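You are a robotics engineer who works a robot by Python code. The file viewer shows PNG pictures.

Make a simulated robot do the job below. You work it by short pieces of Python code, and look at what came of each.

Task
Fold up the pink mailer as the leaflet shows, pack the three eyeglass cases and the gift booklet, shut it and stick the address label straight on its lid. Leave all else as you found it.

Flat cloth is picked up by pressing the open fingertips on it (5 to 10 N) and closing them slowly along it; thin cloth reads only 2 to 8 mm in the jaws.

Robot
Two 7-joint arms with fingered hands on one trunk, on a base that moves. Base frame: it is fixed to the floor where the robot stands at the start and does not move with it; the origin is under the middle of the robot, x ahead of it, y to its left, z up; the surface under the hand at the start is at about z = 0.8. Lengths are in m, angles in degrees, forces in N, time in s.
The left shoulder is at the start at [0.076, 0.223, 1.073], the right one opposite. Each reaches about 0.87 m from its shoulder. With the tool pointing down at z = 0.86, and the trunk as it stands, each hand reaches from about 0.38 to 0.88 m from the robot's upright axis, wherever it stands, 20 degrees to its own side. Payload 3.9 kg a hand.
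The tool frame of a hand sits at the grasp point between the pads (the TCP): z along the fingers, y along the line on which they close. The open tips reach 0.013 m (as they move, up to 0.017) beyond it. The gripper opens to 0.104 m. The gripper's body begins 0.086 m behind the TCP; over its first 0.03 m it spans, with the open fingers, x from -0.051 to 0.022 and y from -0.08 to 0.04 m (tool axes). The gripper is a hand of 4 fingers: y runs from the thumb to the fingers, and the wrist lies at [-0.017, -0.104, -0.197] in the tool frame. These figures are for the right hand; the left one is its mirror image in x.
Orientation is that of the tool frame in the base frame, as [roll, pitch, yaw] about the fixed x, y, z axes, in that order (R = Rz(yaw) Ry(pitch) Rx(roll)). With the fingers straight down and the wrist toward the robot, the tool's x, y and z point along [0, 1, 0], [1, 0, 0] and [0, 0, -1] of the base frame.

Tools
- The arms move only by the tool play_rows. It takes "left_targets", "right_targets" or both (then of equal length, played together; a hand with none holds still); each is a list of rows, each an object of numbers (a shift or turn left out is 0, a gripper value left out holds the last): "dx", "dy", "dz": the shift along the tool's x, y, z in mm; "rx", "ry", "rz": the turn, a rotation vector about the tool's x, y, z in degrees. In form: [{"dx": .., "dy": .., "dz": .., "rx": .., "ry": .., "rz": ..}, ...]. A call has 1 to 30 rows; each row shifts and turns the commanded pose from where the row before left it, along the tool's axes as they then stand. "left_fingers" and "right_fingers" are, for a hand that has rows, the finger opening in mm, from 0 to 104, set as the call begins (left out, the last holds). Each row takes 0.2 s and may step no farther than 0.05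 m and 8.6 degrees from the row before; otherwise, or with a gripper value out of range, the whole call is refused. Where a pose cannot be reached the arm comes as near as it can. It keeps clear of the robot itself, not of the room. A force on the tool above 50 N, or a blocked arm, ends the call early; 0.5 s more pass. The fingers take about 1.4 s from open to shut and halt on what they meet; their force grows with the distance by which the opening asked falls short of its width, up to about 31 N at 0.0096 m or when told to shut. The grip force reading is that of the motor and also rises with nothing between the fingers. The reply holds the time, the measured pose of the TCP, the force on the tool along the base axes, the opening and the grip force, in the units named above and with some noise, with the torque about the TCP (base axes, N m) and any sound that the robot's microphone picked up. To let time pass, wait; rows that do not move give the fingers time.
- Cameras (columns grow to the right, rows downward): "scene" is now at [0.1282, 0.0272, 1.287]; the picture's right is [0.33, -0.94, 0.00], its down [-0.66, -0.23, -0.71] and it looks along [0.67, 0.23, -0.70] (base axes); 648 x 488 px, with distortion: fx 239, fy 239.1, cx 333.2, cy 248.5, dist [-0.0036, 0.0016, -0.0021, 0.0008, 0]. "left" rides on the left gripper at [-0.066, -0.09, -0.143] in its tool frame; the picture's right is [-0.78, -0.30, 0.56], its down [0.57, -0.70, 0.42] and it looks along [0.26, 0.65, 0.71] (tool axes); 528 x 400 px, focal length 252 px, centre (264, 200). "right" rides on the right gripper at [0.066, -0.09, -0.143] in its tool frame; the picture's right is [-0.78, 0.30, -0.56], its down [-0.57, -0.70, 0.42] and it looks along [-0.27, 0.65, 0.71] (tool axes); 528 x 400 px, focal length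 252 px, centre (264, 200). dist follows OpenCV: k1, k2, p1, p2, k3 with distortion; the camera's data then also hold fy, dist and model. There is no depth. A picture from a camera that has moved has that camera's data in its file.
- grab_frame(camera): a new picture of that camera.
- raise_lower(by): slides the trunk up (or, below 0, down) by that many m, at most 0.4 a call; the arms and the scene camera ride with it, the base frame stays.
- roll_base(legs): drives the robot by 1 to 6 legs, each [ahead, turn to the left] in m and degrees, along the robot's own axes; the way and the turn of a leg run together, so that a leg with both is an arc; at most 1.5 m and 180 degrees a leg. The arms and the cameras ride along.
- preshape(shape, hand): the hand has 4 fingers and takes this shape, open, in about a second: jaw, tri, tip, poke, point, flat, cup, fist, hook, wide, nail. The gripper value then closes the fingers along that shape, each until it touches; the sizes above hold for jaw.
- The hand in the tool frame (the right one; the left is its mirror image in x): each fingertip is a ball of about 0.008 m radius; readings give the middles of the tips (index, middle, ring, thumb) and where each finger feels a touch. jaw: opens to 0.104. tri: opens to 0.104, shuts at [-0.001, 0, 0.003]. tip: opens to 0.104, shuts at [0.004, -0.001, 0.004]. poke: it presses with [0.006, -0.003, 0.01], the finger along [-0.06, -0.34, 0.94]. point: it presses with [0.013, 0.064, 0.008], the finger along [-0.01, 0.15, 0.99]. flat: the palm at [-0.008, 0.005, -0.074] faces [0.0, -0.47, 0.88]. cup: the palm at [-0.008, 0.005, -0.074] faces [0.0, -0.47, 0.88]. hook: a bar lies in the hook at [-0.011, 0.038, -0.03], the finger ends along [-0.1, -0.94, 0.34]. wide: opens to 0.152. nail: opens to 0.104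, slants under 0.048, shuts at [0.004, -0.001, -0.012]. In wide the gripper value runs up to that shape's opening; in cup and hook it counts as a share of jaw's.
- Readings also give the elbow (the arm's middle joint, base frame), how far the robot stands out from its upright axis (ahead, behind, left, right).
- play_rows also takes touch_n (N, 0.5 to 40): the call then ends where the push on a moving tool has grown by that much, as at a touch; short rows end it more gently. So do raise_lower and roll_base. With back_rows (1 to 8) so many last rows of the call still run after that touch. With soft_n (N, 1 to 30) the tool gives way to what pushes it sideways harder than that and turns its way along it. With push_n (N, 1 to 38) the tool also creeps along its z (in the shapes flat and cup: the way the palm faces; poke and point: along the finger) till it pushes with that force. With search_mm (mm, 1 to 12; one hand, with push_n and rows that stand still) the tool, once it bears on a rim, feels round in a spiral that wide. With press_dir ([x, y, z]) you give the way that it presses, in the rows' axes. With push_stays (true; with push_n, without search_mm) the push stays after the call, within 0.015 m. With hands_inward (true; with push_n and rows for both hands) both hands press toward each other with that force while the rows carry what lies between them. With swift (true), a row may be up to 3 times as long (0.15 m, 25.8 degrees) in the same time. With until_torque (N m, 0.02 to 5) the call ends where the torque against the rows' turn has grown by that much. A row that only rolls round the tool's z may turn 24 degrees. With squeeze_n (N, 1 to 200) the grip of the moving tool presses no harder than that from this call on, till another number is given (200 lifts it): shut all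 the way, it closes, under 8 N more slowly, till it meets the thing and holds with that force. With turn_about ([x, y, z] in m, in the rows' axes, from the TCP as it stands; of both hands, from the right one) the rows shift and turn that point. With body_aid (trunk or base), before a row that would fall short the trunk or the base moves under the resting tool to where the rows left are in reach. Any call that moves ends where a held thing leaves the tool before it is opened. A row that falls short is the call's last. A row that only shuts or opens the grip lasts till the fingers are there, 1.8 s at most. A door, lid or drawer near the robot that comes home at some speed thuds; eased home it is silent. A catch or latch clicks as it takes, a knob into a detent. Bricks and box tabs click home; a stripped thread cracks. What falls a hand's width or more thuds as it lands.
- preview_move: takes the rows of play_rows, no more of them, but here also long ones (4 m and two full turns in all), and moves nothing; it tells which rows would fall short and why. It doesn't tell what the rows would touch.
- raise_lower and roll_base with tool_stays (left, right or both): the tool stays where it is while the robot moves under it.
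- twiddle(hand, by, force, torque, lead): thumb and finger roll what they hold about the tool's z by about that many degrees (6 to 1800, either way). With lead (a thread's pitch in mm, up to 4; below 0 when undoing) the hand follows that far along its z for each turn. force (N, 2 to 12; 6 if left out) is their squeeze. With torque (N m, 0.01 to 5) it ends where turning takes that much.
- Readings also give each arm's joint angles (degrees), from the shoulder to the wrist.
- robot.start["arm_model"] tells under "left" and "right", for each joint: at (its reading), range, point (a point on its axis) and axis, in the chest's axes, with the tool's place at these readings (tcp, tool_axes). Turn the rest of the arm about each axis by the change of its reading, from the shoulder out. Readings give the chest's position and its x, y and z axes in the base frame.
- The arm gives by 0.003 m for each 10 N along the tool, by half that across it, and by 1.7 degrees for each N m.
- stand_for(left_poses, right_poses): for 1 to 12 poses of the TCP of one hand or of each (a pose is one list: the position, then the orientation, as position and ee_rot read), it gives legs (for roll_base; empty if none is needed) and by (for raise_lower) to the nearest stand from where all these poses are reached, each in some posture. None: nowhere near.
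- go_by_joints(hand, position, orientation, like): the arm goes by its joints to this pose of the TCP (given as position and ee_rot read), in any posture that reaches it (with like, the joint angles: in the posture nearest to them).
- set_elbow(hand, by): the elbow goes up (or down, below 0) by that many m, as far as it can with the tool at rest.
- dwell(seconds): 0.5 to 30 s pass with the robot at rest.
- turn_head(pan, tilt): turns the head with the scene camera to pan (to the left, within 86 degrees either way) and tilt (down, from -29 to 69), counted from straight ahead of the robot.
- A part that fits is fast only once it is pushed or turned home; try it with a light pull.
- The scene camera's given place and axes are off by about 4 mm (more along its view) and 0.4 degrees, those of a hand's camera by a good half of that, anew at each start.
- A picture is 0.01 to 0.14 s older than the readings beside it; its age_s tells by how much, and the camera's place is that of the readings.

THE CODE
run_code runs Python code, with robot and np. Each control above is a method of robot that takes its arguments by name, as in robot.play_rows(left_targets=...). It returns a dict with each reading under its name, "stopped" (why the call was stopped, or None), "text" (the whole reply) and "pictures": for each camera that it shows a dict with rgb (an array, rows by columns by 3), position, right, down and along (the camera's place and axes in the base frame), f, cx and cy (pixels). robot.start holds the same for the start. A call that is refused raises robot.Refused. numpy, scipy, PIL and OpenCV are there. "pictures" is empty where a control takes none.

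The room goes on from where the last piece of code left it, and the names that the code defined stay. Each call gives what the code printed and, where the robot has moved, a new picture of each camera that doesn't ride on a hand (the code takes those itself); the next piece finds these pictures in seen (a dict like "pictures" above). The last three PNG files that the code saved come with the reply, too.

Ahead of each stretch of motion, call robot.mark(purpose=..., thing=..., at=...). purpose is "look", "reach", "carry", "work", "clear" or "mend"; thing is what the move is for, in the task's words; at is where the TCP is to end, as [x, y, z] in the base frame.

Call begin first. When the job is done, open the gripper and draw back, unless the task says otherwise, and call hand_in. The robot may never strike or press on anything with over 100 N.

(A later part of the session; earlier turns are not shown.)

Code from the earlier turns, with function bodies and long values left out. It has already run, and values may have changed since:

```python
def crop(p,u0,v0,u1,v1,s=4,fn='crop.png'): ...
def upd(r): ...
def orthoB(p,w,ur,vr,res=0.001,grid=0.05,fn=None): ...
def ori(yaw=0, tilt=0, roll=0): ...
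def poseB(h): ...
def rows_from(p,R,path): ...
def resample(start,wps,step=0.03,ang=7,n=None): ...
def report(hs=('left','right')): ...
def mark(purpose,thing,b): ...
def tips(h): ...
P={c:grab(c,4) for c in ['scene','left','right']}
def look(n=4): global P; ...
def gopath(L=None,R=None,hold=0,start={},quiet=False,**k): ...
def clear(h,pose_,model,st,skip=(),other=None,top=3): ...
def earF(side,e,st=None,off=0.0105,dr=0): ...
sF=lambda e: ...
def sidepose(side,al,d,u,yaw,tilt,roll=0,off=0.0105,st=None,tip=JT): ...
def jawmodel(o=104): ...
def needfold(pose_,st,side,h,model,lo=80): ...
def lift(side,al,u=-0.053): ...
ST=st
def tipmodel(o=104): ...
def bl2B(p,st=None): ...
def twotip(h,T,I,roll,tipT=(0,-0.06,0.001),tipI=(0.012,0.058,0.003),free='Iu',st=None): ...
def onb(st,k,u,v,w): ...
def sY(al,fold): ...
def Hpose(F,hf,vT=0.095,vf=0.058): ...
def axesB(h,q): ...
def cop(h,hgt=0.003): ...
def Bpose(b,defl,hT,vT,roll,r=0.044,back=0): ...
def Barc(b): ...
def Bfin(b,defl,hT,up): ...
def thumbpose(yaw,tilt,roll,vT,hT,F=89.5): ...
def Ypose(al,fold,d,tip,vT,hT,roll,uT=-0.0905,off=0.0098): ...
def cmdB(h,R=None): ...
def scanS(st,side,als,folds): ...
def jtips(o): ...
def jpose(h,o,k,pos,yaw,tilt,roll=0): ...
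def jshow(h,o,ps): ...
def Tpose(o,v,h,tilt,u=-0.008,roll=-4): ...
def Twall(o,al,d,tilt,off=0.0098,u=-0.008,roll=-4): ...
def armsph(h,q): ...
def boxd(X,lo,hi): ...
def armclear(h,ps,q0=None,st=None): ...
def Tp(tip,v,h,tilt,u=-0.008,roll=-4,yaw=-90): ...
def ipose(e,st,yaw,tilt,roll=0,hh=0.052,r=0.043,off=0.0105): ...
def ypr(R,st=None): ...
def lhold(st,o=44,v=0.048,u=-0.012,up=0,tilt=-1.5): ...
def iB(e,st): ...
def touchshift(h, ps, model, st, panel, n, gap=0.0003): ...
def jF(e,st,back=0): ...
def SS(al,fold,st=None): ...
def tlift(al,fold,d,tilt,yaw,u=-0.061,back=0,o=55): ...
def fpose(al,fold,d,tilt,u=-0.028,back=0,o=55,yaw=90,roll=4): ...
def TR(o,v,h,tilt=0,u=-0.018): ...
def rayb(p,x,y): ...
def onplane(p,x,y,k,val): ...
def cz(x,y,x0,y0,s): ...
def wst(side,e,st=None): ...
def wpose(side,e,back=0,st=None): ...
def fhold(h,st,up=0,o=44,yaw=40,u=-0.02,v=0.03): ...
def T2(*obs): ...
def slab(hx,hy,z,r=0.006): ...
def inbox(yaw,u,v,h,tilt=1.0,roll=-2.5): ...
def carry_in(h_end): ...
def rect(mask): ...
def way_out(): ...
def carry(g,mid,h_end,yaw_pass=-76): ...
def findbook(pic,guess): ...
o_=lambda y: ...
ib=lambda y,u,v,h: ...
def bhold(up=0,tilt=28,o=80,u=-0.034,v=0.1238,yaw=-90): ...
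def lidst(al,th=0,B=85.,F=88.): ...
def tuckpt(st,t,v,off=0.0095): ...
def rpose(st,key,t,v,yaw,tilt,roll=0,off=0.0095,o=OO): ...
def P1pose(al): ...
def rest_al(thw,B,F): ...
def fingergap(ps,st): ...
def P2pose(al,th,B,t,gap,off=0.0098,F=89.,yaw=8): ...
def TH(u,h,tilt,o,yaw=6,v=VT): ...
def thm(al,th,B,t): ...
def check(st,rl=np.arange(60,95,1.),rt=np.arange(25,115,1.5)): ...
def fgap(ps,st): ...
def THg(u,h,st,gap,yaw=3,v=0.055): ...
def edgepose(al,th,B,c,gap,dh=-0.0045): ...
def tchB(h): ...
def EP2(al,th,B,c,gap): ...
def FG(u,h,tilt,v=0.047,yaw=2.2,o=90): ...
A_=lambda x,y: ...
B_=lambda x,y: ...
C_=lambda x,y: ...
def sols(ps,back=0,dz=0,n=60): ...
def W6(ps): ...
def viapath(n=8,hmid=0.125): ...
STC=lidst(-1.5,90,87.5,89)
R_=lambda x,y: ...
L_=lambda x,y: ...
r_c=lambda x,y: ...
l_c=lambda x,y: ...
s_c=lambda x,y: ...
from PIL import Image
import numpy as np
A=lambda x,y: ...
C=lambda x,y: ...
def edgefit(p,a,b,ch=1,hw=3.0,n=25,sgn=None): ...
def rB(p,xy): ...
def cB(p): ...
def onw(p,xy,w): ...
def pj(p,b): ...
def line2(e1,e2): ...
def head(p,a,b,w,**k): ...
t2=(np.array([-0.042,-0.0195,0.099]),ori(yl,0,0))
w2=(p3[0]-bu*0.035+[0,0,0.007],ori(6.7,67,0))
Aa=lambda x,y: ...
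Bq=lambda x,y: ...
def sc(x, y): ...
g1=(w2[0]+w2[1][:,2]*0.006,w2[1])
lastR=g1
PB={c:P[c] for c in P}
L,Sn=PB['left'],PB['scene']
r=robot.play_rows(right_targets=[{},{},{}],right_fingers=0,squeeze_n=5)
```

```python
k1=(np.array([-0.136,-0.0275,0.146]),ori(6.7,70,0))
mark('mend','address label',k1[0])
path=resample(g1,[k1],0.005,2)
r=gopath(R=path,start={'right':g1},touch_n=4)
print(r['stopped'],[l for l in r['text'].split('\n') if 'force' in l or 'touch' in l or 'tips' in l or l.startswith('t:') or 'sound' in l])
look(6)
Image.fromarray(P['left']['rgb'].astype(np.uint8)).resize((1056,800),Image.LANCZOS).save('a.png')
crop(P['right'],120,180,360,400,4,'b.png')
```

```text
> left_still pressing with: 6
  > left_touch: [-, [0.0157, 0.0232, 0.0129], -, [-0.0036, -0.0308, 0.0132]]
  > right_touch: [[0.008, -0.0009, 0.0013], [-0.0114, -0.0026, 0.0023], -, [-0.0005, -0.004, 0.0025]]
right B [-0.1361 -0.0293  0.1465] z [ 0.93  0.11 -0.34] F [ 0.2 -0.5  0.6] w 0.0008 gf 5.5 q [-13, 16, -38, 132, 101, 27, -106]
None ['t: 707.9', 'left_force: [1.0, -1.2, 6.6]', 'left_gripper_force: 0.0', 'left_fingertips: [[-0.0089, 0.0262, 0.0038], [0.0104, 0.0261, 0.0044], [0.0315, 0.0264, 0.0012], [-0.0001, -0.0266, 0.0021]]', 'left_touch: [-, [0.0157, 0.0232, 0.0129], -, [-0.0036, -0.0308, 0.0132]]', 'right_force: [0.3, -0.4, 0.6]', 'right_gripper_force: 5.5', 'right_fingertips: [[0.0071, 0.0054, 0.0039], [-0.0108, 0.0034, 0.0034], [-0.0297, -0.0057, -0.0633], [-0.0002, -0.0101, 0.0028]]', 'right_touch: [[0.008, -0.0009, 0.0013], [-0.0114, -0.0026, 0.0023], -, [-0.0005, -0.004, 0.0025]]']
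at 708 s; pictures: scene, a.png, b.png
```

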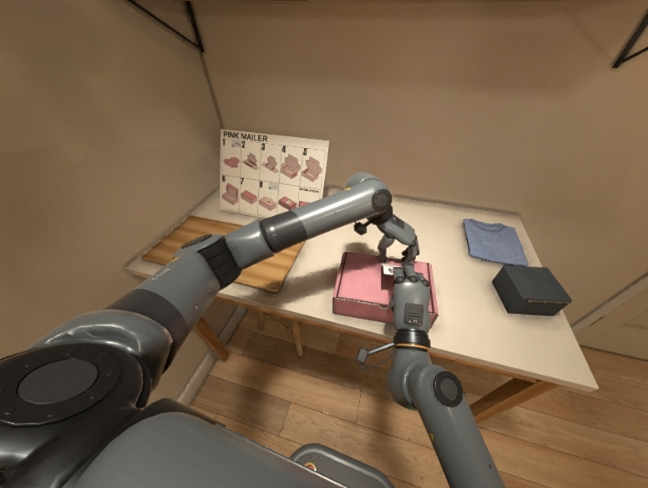

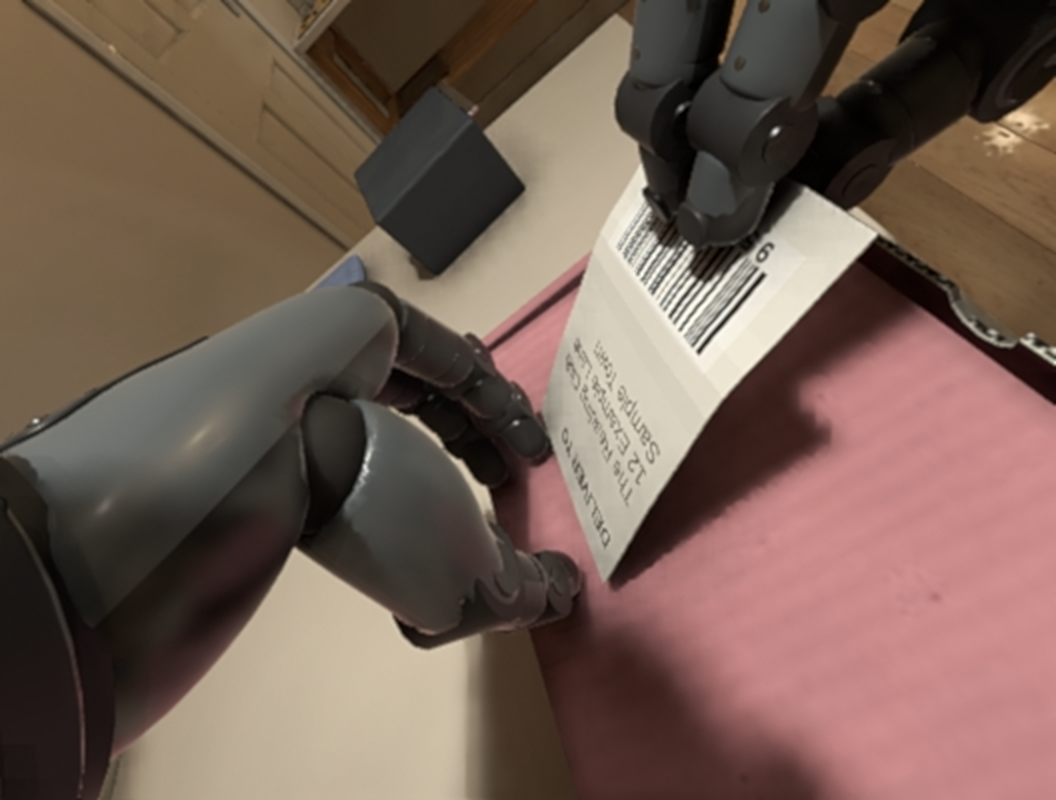

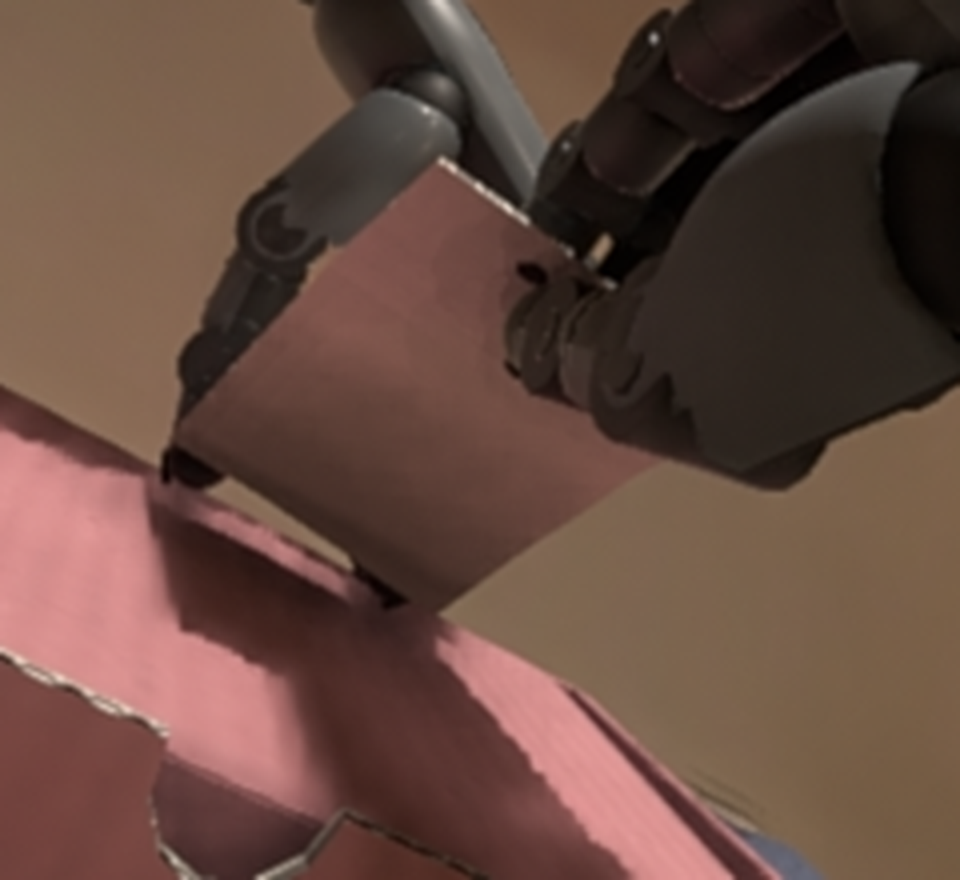

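```python
PA={c:P[c] for c in P}
crop(P['left'],260,70,450,305,4,'a.png')
crop(P['scene'],365,245,435,300,14,'c.png')
Aa=lambda x,y:(PA['left'],x/2-0.5,y/2-0.5)
Bq=lambda x,y:(PA['right'],*cz(x,y,120,180,4))
nl=T2(Aa(878,235),Bq(441,157)); fl=T2(Aa(606,583),Bq(172,436)); fr=T2(Aa(543,410),Bq(438,613))
pR,RR=poseB('right')
print('tool',RR.T@(nl-pR),RR.T@(fl-pR),RR.T@(fr-pR))
print('heading',np.degrees(np.arctan2(*(fl-nl)[[1,0]])),np.degrees(np.arctan2(*(fl-fr)[[1,0]]))-90,np.linalg.norm(fl-fr))
orthoB(PA['scene'],0.0765,(-0.25,0.03),(-0.17,0.17),0.0003,grid=0.05,fn='b.png')
```

```text
[-0.1443  0.0063  0.1524] [[0.7, 2.2], [1.1, -0.2]]
[-0.0543  0.0162  0.0875] [[0.7, 1.4], [1.0, 0.2]]
[-0.0499 -0.0581  0.0817] [[0.2, 0.4], [0.4, -0.1]]
tool [ 0.03636008  0.00406672 -0.00565021] [ 0.03537199 -0.02574303  0.10166336] [-0.03899386 -0.03250916  0.09938135]
heading 6.317994172126297 3.360602942826972 0.07470788189208205
at 708 s; pictures: a.png, c.png, b.png
```

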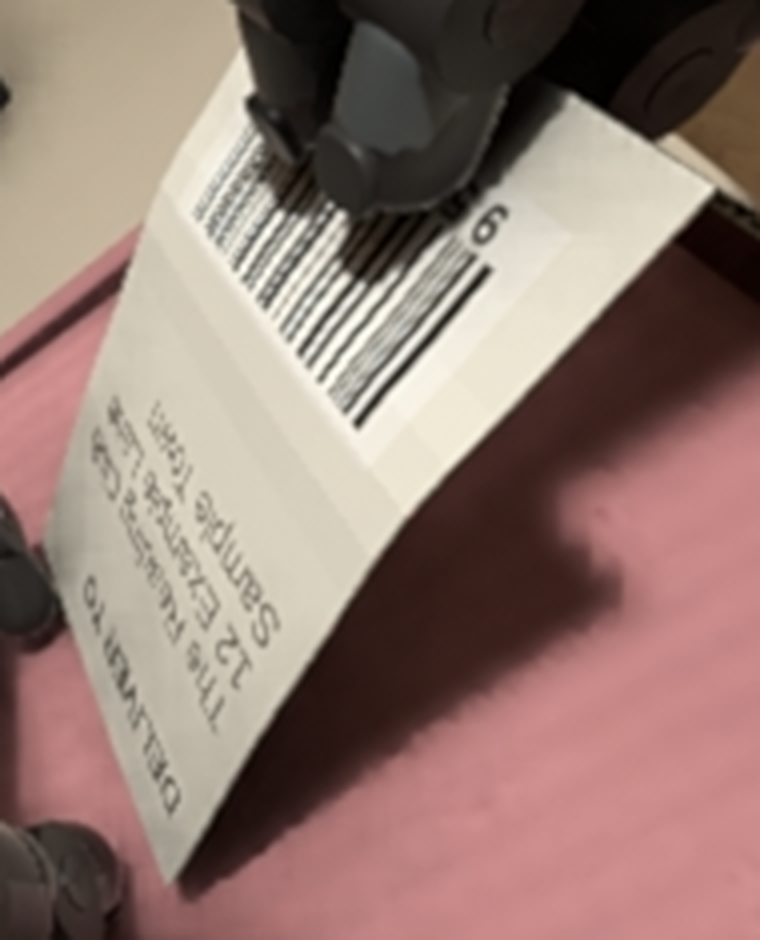

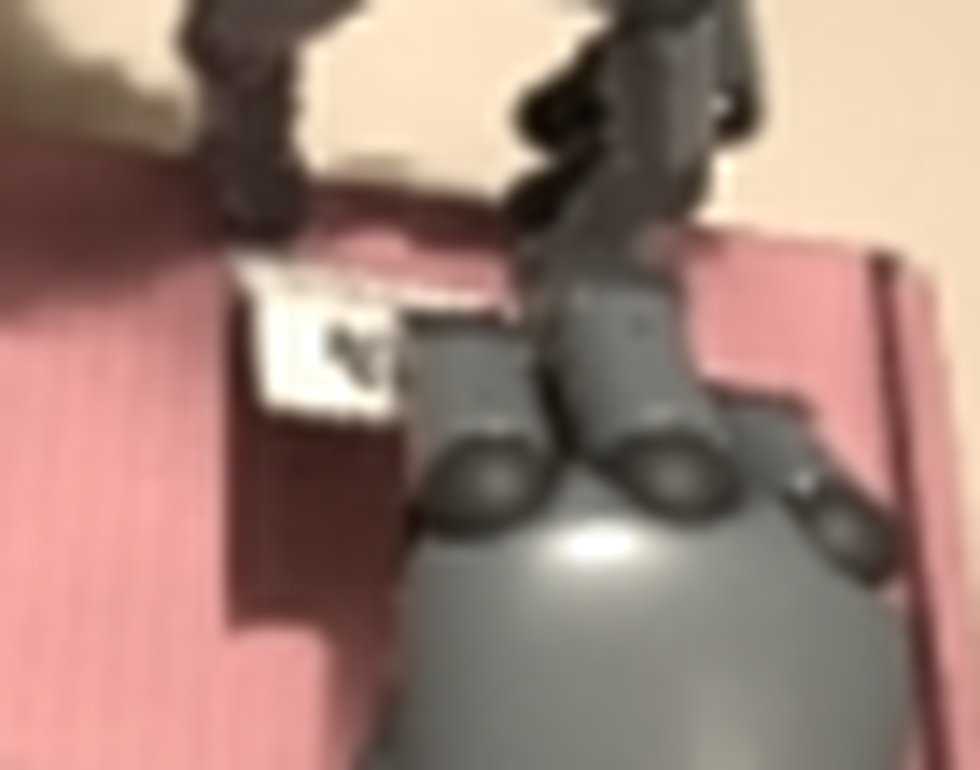

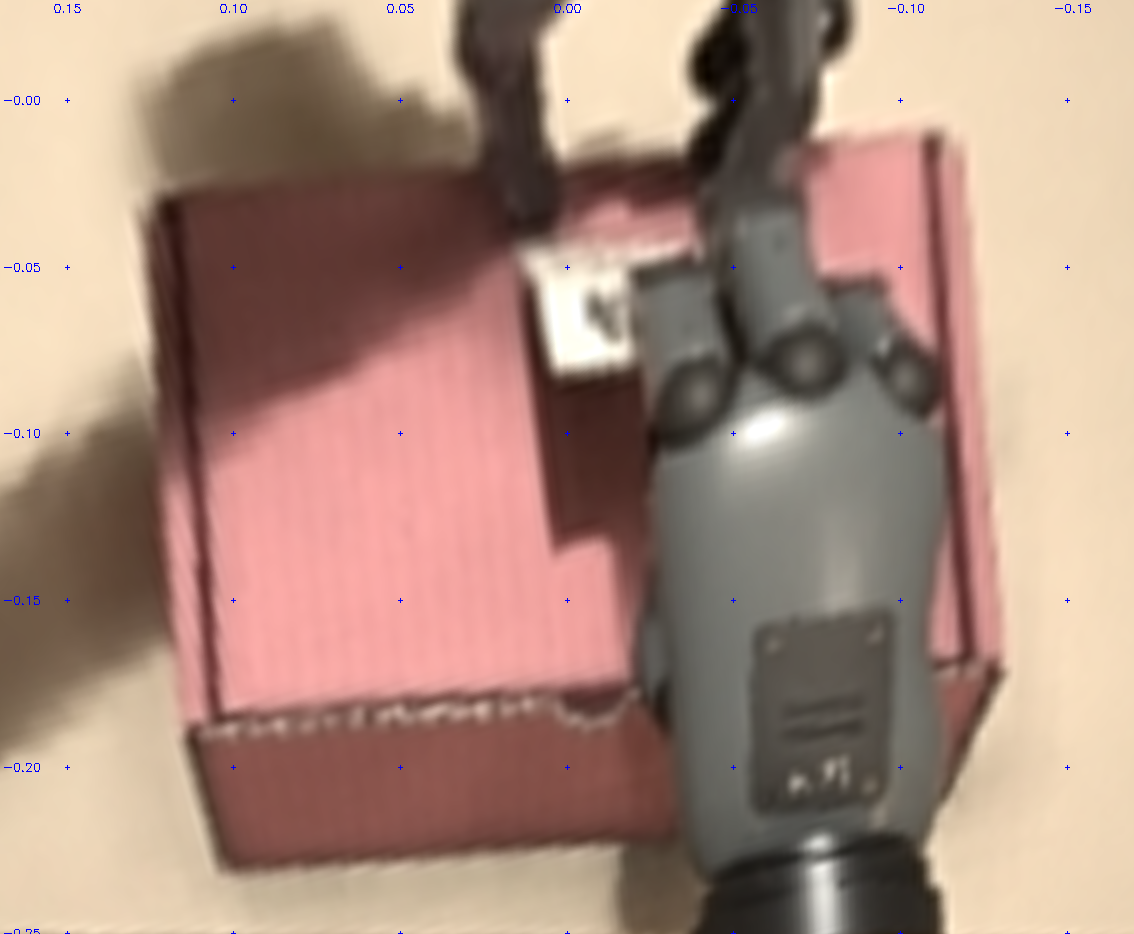

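```python
L,Rr=PA['left'],PA['right']
cl=lambda x,y:cz(x,y,260,70,4); cr=lambda x,y:cz(x,y,120,180,4)
E=[(L,cl(580,99),cl(705,182),1),(L,cl(75,625),cl(163,865),1),(Rr,cr(185,446),cr(425,604),0),(Rr,cr(447,162),cr(525,218),0)]
ns=[]
for p,a,b,ch in E:
    e=edgefit(p,a,b,ch=ch if ch else 0,hw=2.5) if p is L else (np.array(a),np.array(b),0)
    n=np.cross(rB(p,e[0]),rB(p,e[1]));ns.append(n/np.linalg.norm(n));print(np.round(e[0],1),np.round(e[1],1),round(e[2],2))
ns=np.array(ns)
for idx in ([0,1],[1,2],[0,1,2]):
    d=np.linalg.svd(ns[idx])[2][-1];d*=np.sign(d[1]);print(idx,np.round(d,4),'heading %.2f roll %.2f'%(np.degrees(np.arctan2(d[1],d[0]))-90,np.degrees(np.arcsin(d[2]))))
ax=d
from scipy.spatial.transform import Rotation as Rot
tgt=np.array([-np.sin(np.radians(4.4)),np.cos(np.radians(4.4)),0])
v=np.cross(ax,tgt);Rc=Rot.from_rotvec(v/np.linalg.norm(v)*np.arcsin(np.linalg.norm(v))).as_matrix()
print(np.degrees(Rot.from_matrix(Rc).as_rotvec()))
Rn=Rc@k1[1]; print(np.round(Rn,3))
print('far mid rel TCP after',Rc@((fl+fr)/2-pR))
```

```text
[404.7  93.9] [435.8 114.9] 0.16
[277.  226.2] [299.  286.2] 0.16
[165.8 291. ] [225.8 330.5] 0
[231.2 220. ] [250.8 234. ] 0
[0, 1] [-0.0522  0.9974  0.0487] heading 3.00 roll 2.79
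[1, 2] [-0.0618  0.9955  0.0725] heading 3.55 roll 4.16
[0, 1, 2] [-0.0515  0.9965  0.066 ] heading 2.96 roll 3.78
[-3.77367647 -0.29036858  1.44094323]
[[-0.141  0.333  0.932]
 [ 0.988  0.11   0.11 ]
 [-0.066  0.936 -0.345]]
far mid rel TCP after [ 0.08411289  0.00644224 -0.06196671]
at 708 s; pictures: none, as the robot has not moved
```

```python
ST.update(x=ST['x']-0.0185,y=ST['y']-0.0022,yaw=4.6); STC.update(x=ST['x'],y=ST['y'],yaw=4.6)
off=k1[0]-pR
Rn2=Rn@Rot.from_rotvec([np.radians(-2),0,0]).as_matrix()
if Rn2[2,2]>Rn[2,2]: Rn2=Rn@Rot.from_rotvec([np.radians(2),0,0]).as_matrix()
m1=(np.array([-0.1235,-0.0256,0.1465])+off,Rn)
m2=(np.array([-0.1212,-0.0254,0.137])+off,Rn)
m3=(np.array([-0.1295,-0.0261,0.120])+off,Rn)
m4=(np.array([-0.1350,-0.0266,0.1065])+off,Rn2)
print(off,clear('right',m4,jawmodel(0),STC))
pr=[k1,k1]+resample(k1,[m1],n=3)+resample(m1,[m2],n=2)+resample(m2,[m3,m4],0.0055,3)
sL=poseB('left'); sL=(sL[0]-[0,0,0.002],t2[1])
u1=(np.array([-0.040,-0.0205,0.128]),t2[1]); u2=(np.array([-0.056,-0.021,0.116]),t2[1])
pl=resample(sL,[u1],n=3)+[u1]*(len(pr)-6)+resample(u1,[u2],n=3)
print(len(pl),len(pr),robot.preview_move(right_targets=rows_from(k1[0],k1[1],pr))['text'][:120])
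mark('mend','address label',m4[0])
r=gopath(L=pl,R=pr,start={'left':sL,'right':k1})
last=u2;lastR=m4
look(6);PA={c:P[c] for c in P}
orthoB(PA['left'],0.0755,(-0.2,0.0),(-0.14,0.07),0.0002,grid=0.05,fn='a.png')
orthoB(PA['scene'],0.0765,(-0.25,0.03),(-0.17,0.17),0.0003,grid=0.05,fn='b.png')
```

```text
[ 8.43450479e-05  1.84302814e-03 -5.00000000e-04] [('thumb-F', 9), ('thumb-lid', 15), ('thumb-tuck', 15)]
14 14 every row is in reach
right fingertips at the last pose, as now bent (base frame): [[0.546, 0.085, 0.91], [0.552, 0.068,
  > right_touch: [[0.0078, -0.0016, 0.003], [-0.0108, -0.0038, 0.0032], -, [-0.0007, -0.0031, 0.0029]]
left B [-0.0546 -0.0206  0.1142] z [ 0.  0. -1.] F [-0.2  0.1 -0.5] w 0.0362 gf 0.1 q [55, 39, -45, 96, 83, -72, -26]
right B [-0.136  -0.025   0.1078] z [ 0.92  0.1  -0.38] F [ 0.3 -0.5 -0.1] w 0.0 gf 5.1 q [-13, 17, -40, 128, 97, 26, -103]
at 712 s; pictures: scene, a.png, b.png
```

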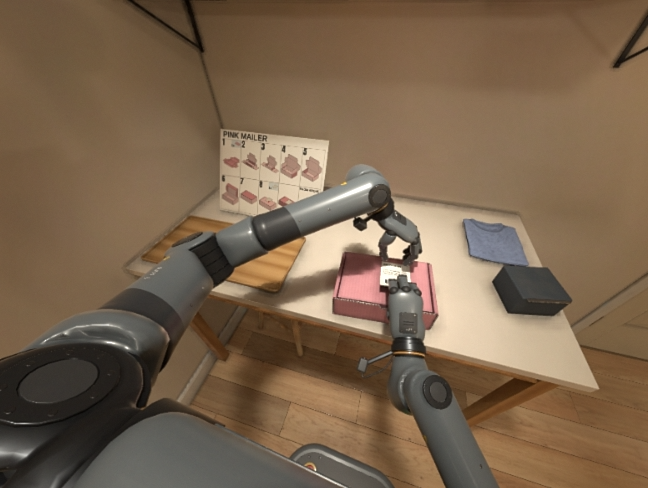

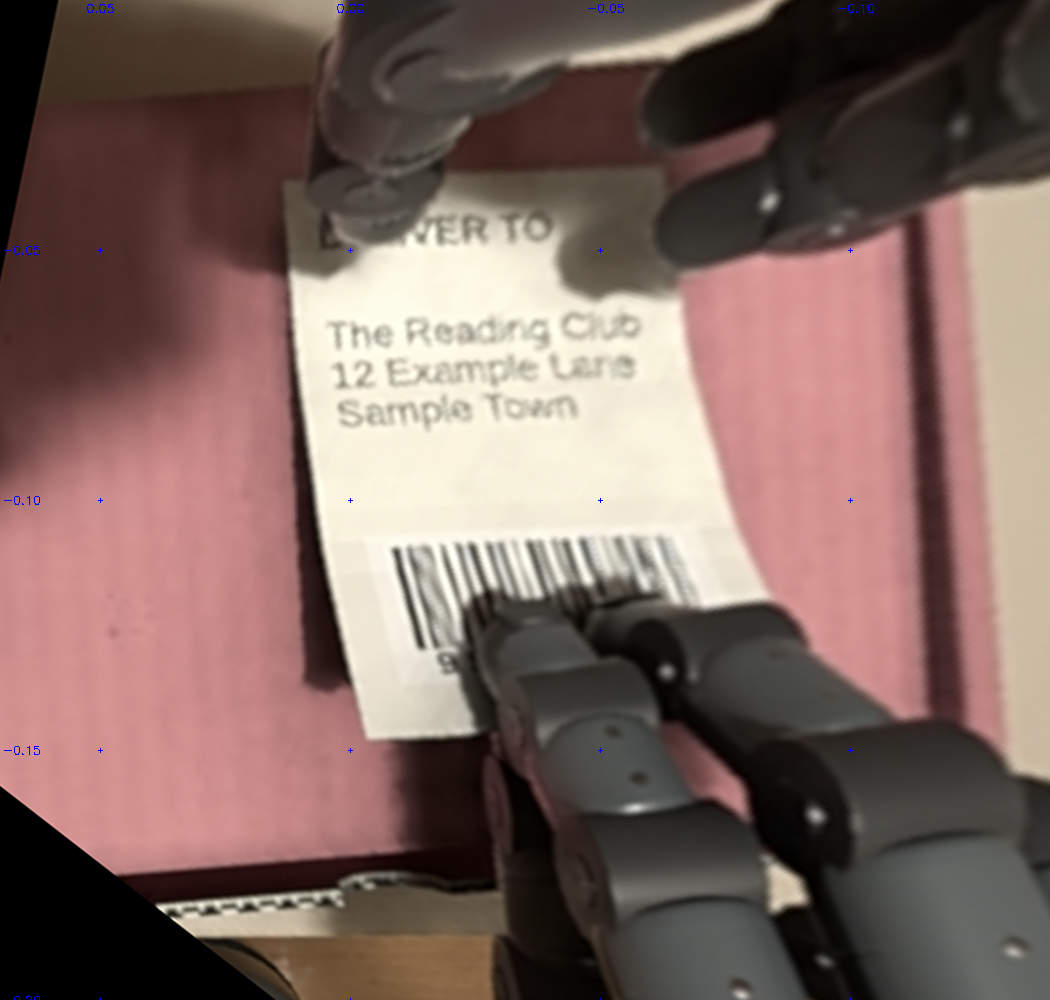

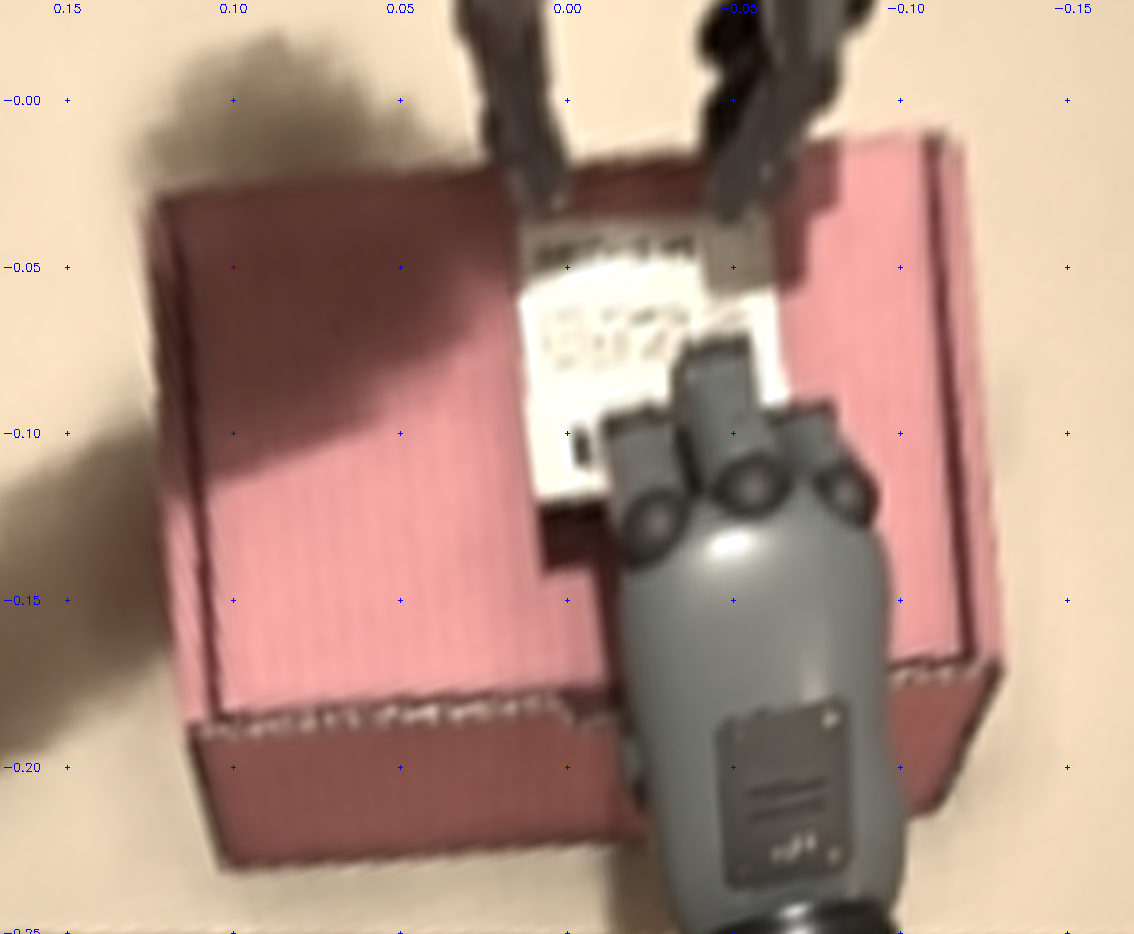

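```python
Rz=Rot.from_euler('z',2.0,degrees=True).as_matrix()
m5=(m4[0]+[0.0012,0.0003,-0.001],Rz@m4[1])
u3=(np.array([-0.0585,-0.0245,0.100]),t2[1])
sL=(poseB('left')[0],t2[1])
mark('reach','address label',u3[0])
r=gopath(L=resample(sL,[u3],n=3),R=resample(m4,[m5],n=2)+[m5],start={'left':sL,'right':m4})
last=u3;lastR=m5
look(6);PA={c:P[c] for c in P}
orthoB(PA['left'],0.0755,(-0.2,0.0),(-0.14,0.07),0.0002,grid=0.05,fn='a.png')
print(np.round(tips('left'),4))
```

```text
> right_touch: [[0.0076, -0.0024, 0.0034], [-0.0101, -0.0038, 0.0031], -, [-0.0009, -0.0036, 0.003]]
left B [-0.0598 -0.024   0.0986] z [ 0.    0.01 -1.  ] F [-0.3  0.7 -1. ] w 0.0362 gf 0.1 q [54, 38, -46, 96, 81, -70, -26]
right B [-0.1342 -0.024   0.1056] z [ 0.91  0.14 -0.38] F [0.  0.  0.1] w 0.0 gf 5.1 q [-12, 18, -39, 128, 98, 25, -102]
[[-0.0665 -0.0508  0.0946]
 [-0.0468 -0.0487  0.0947]
 [-0.0263 -0.0477  0.0973]
 [-0.0621  0.0026  0.0966]]
at 713 s; pictures: scene, a.png
```

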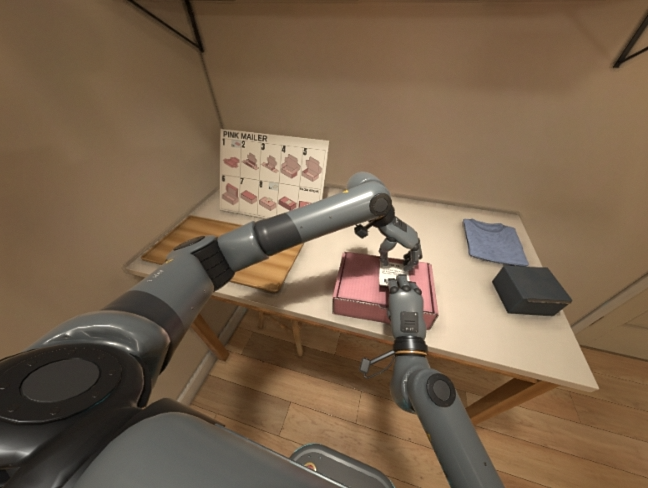

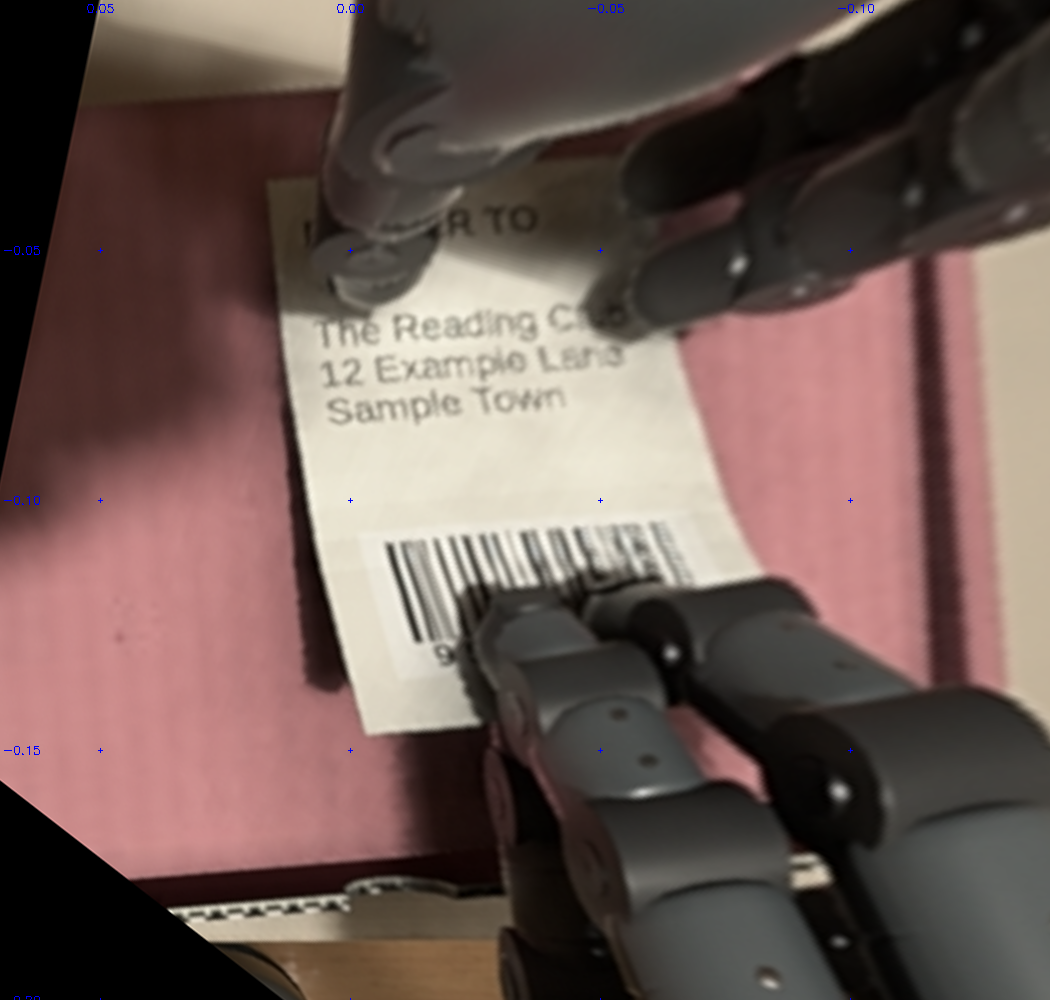

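```python
mark('work','address label',(-0.057,-0.022,0.088))
r=robot.play_rows(left_targets=[dict(dx=2,dy=-1.5,dz=4),dict(dx=1,dy=-0.5,dz=3)]+[{}]*8,push_n=15,push_stays=True)
upd(r);report();print(r['stopped'])
print([l for l in r['text'].split('\n') if 'force' in l or 'touch' in l or l.startswith('t:') or 'sound' in l or 'press' in l])
look(6);PA={c:P[c] for c in P}
orthoB(PA['left'],0.0755,(-0.2,0.0),(-0.14,0.07),0.0002,grid=0.05,fn='a.png')
```

```text
left B [-0.0575 -0.0229  0.0874] z [ 0.01  0.   -1.  ] F [-3.   0.7 16.7] w 0.0331 gf 0.0 q [53, 38, -46, 94, 81, -69, -28]
right B [-0.1347 -0.024   0.1058] z [ 0.92  0.14 -0.38] F [ 2.5 -0.2 -0.8] w 0.0 gf 4.5 q [-12, 18, -39, 128, 98, 24, -102]
None
['t: 715.3', 'left_force: [-3.1, 0.0, 16.7]', 'left_mean force: [-2.55, 0.56, 15.52]', 'left_still pressing with: 15', 'left_gripper_force: 0.0', 'left_touch: [-, [0.0147, 0.023, 0.0139], -, [-0.0037, -0.0319, 0.0128]]', 'right_force: [2.5, 0.4, -0.8]', 'right_mean force: [2.87, 0.5, -1.43]', 'right_gripper_force: 4.5', 'right_touch: [[0.0083, -0.0018, 0.0032], [-0.0117, -0.0042, 0.0027], -, [-0.0007, -0.0041, 0.0028]]']
at 715 s; pictures: scene, a.png
```

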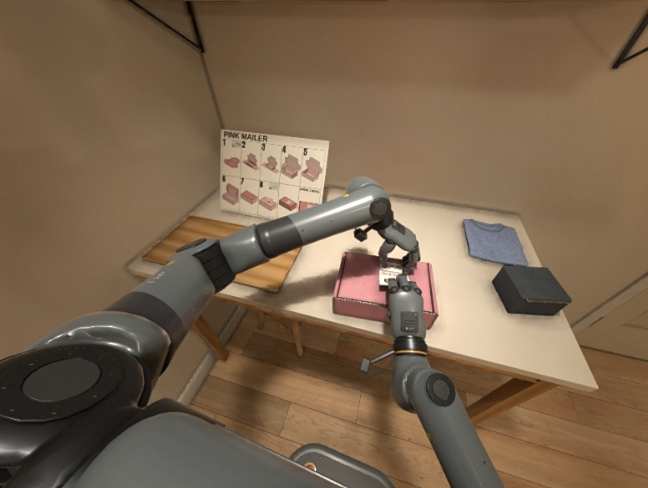

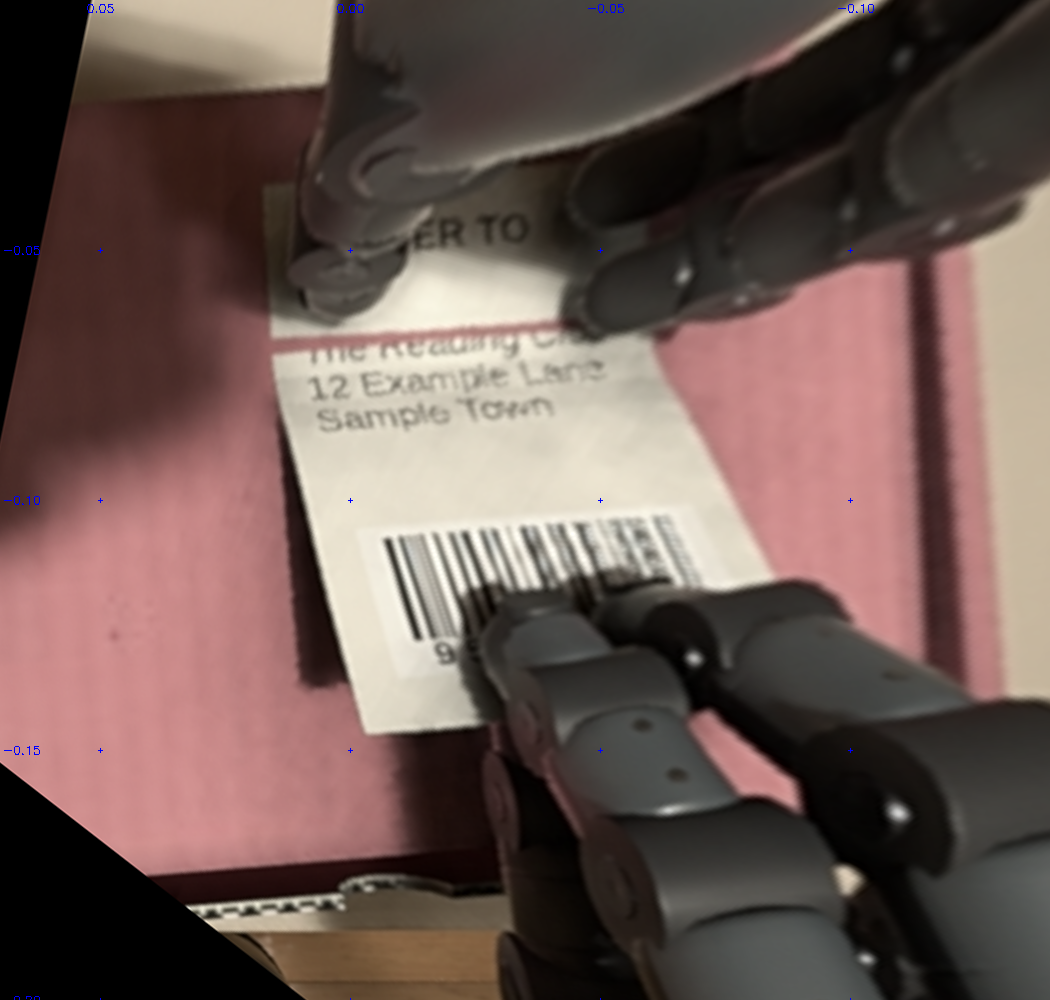

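```python
o1=(m5[0]+m5[1][:,1]*0.009,m5[1])
print(clear('right',o1,jawmodel(28),STC))
mark('clear','address label',o1[0])
r=gopath(R=resample(m5,[o1],n=2)+[o1]*3,start={'right':m5},right_fingers=28,squeeze_n=200)
lastR=o1
print([l for l in r['text'].split('\n') if 'force' in l or 'tips' in l or l.startswith('t:') or 'sound' in l])
look(6);PA={c:P[c] for c in P}
crop(P['right'],120,160,360,380,4,'b.png')
crop(P['left'],240,60,500,330,4,'a.png')
```

```text
[('ttip-lid', 10), ('thumb-F', 11), ('thumb-lid', 14)]
  > left_mean force: [-1.11, 1.42, 14.42]
  > left_still pressing with: 15
  > left_touch: [[-0.012, 0.0268, 0.0126], [0.0147, 0.0241, 0.0128], -, [-0.0035, -0.0297, 0.0131]]
  > right_mean force: [1.89, 0.77, -0.7]
  > right_touch: [-, -, -, [-0.0004, -0.0235, 0.0012]]
right B [-0.1307 -0.0222  0.1164] z [ 0.92  0.14 -0.38] F [ 2.2 -0.1 -0.2] w 0.0347 gf 0.0 q [-11, 18, -38, 128, 102, 24, -106]
['t: 716.9', 'left_force: [-0.9, 1.7, 14.7]', 'left_mean force: [-1.11, 1.42, 14.42]', 'left_gripper_force: 0.1', 'left_fingertips: [[-0.0089, 0.0262, 0.0038], [0.0112, 0.026, 0.0043], [0.0315, 0.0264, 0.0012], [0.0005, -0.0267, 0.0037]]', 'right_force: [2.2, 0.4, -0.2]', 'right_mean force: [1.89, 0.77, -0.7]', 'right_gripper_force: 0.0', 'right_fingertips: [[0.0087, 0.0215, 0.0037], [-0.0108, 0.0215, 0.0032], [-0.0303, -0.0068, -0.0555], [0.0003, -0.0309, 0.0016]]']
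at 717 s; pictures: scene, b.png, a.png
```

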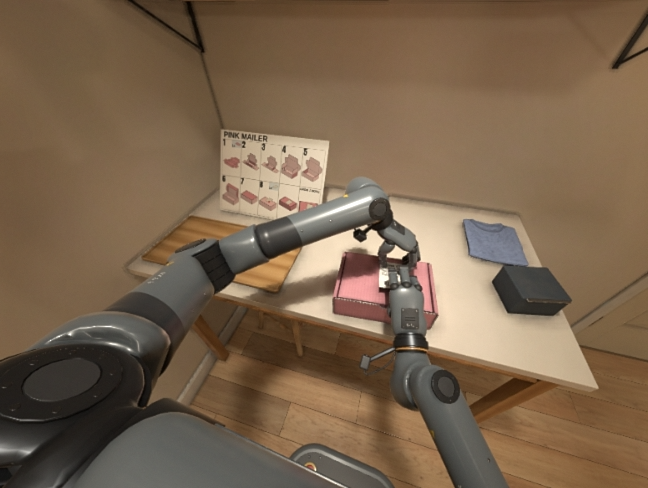

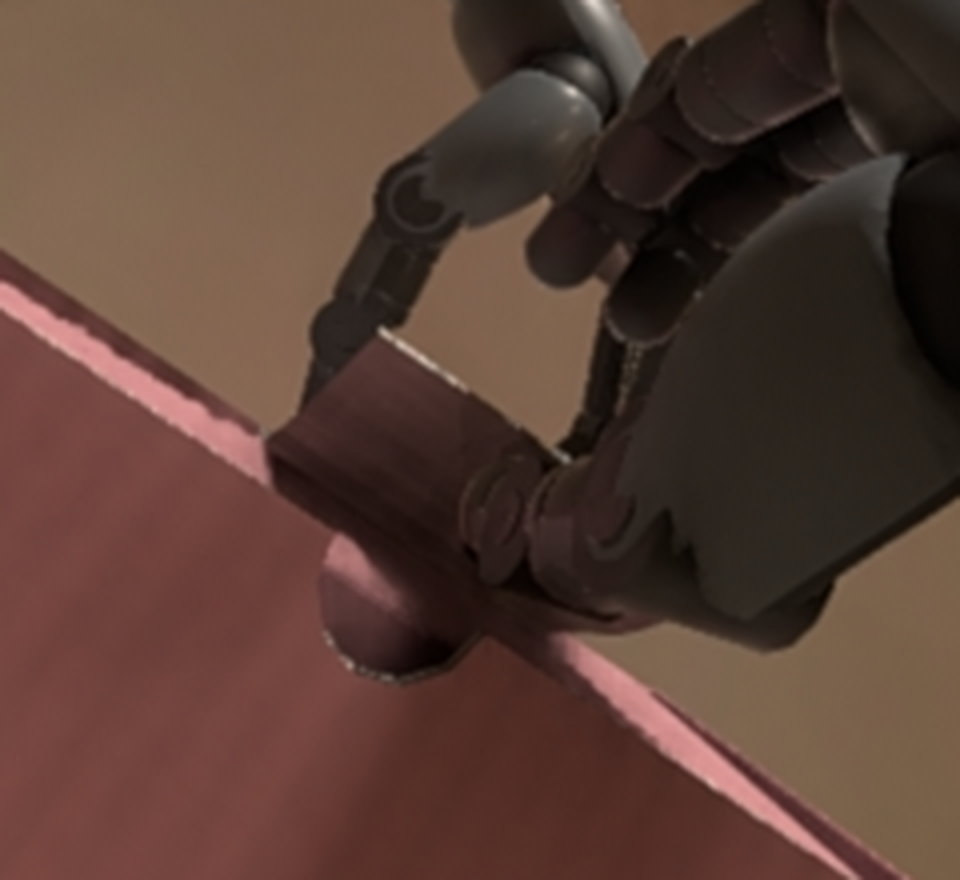

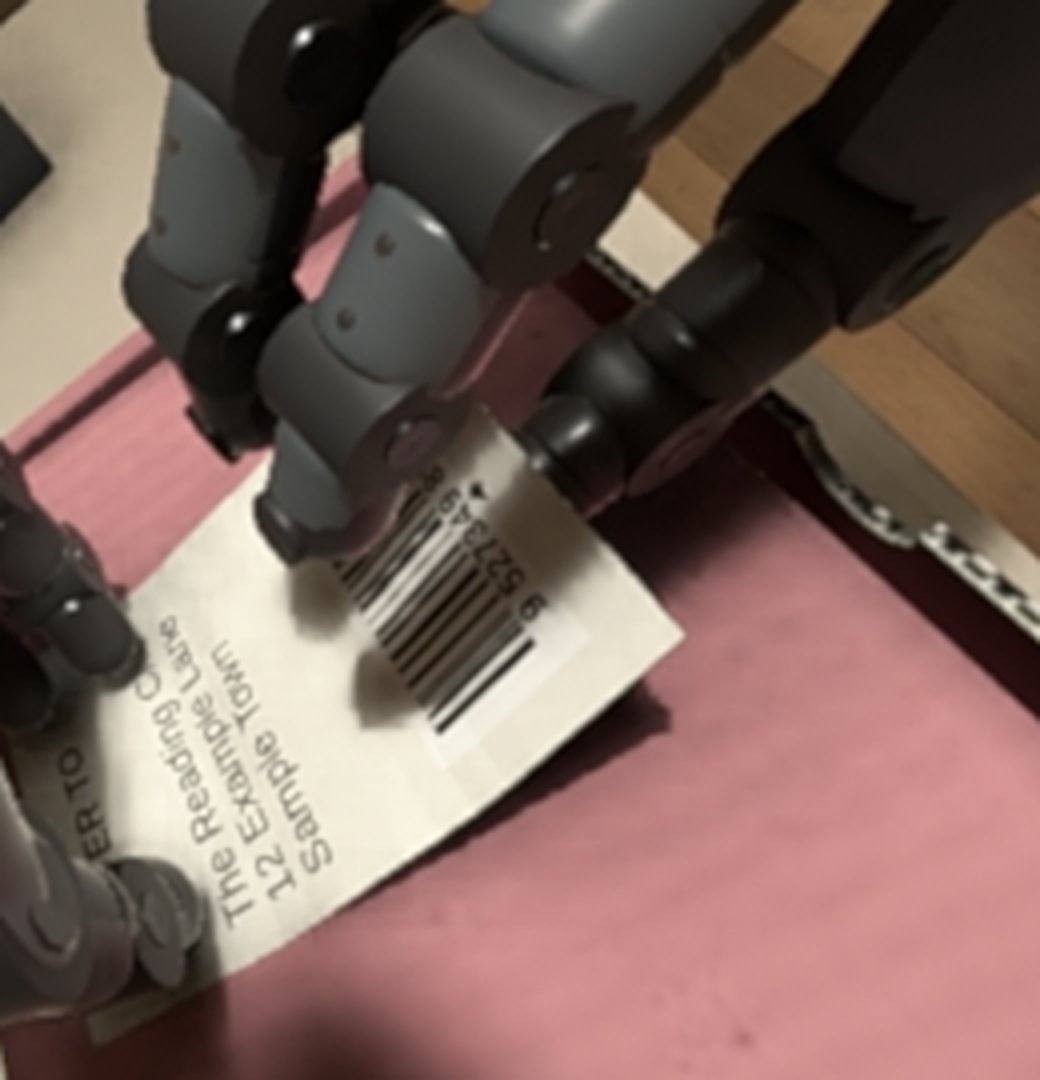

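```python
bu=np.array([np.cos(np.radians(4.4)),np.sin(np.radians(4.4)),0])
o2=(o1[0]-bu*0.024+[0,0,0.0065],o1[1])
mark('clear','address label',o2[0])
r=gopath(R=resample(o1,[o2],n=10),start={'right':o1},touch_n=6)
print(r['stopped'],[l for l in r['text'].split('\n') if 'force' in l or 'tips' in l or l.startswith('t:') or 'sound' in l])
look(6);PA={c:P[c] for c in P}
crop(P['right'],120,160,360,380,4,'b.png')
crop(P['left'],240,60,500,330,4,'a.png')
orthoB(PA['left'],0.075,(-0.2,0.0),(-0.14,0.07),0.0002,grid=0.05,fn='c.png')
```

```text
STOPPED stopped in row 4 (right hand): the force on the tool changed by as much as was asked; the commanded pose now lies on the row's line, as far along as the tool got
  > left_still pressing with: 15
  > left_touch: [-, [0.0154, 0.023, 0.0129], -, [-0.0034, -0.0297, 0.0134]]
  > right_touch: [-, -, -, [-0.0012, -0.0163, 0.0037]]
  > stopped in row 4 (right hand): the force on the tool changed by as much as was asked; the commanded pose now lies on the row's line, as far along as the tool got
right B [-0.1349 -0.0252  0.1175] z [ 0.92  0.14 -0.38] F [ 0.8 -0.2  0. ] w 0.03 gf 0.0 q [-12, 18, -38, 129, 102, 25, -106]
stopped in row 4 (right hand): the force on the tool changed by as much as was asked; the commanded pose now lies on the row's line, as far along as the tool got ['t: 718.6', 'left_force: [-1.9, 0.7, 14.7]', 'left_gripper_force: 0.0', 'left_fingertips: [[-0.0089, 0.0262, 0.0038], [0.0112, 0.026, 0.0043], [0.0315, 0.0264, 0.0012], [0.0002, -0.026, 0.0034]]', 'right_force: [0.8, 0.0, 0.0]', 'right_gripper_force: 0.0', 'right_fingertips: [[0.0087, 0.0215, 0.0037], [-0.0108, 0.0215, 0.0032], [-0.0298, -0.0067, -0.0531], [-0.0001, -0.025, 0.004]]', "stopped in row 4 (right hand): the force on the tool changed by as much as was asked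; the commanded pose now lies on the row's line, as far along as the tool got"]
at 719 s; pictures: scene, b.png, a.png, c.png
```

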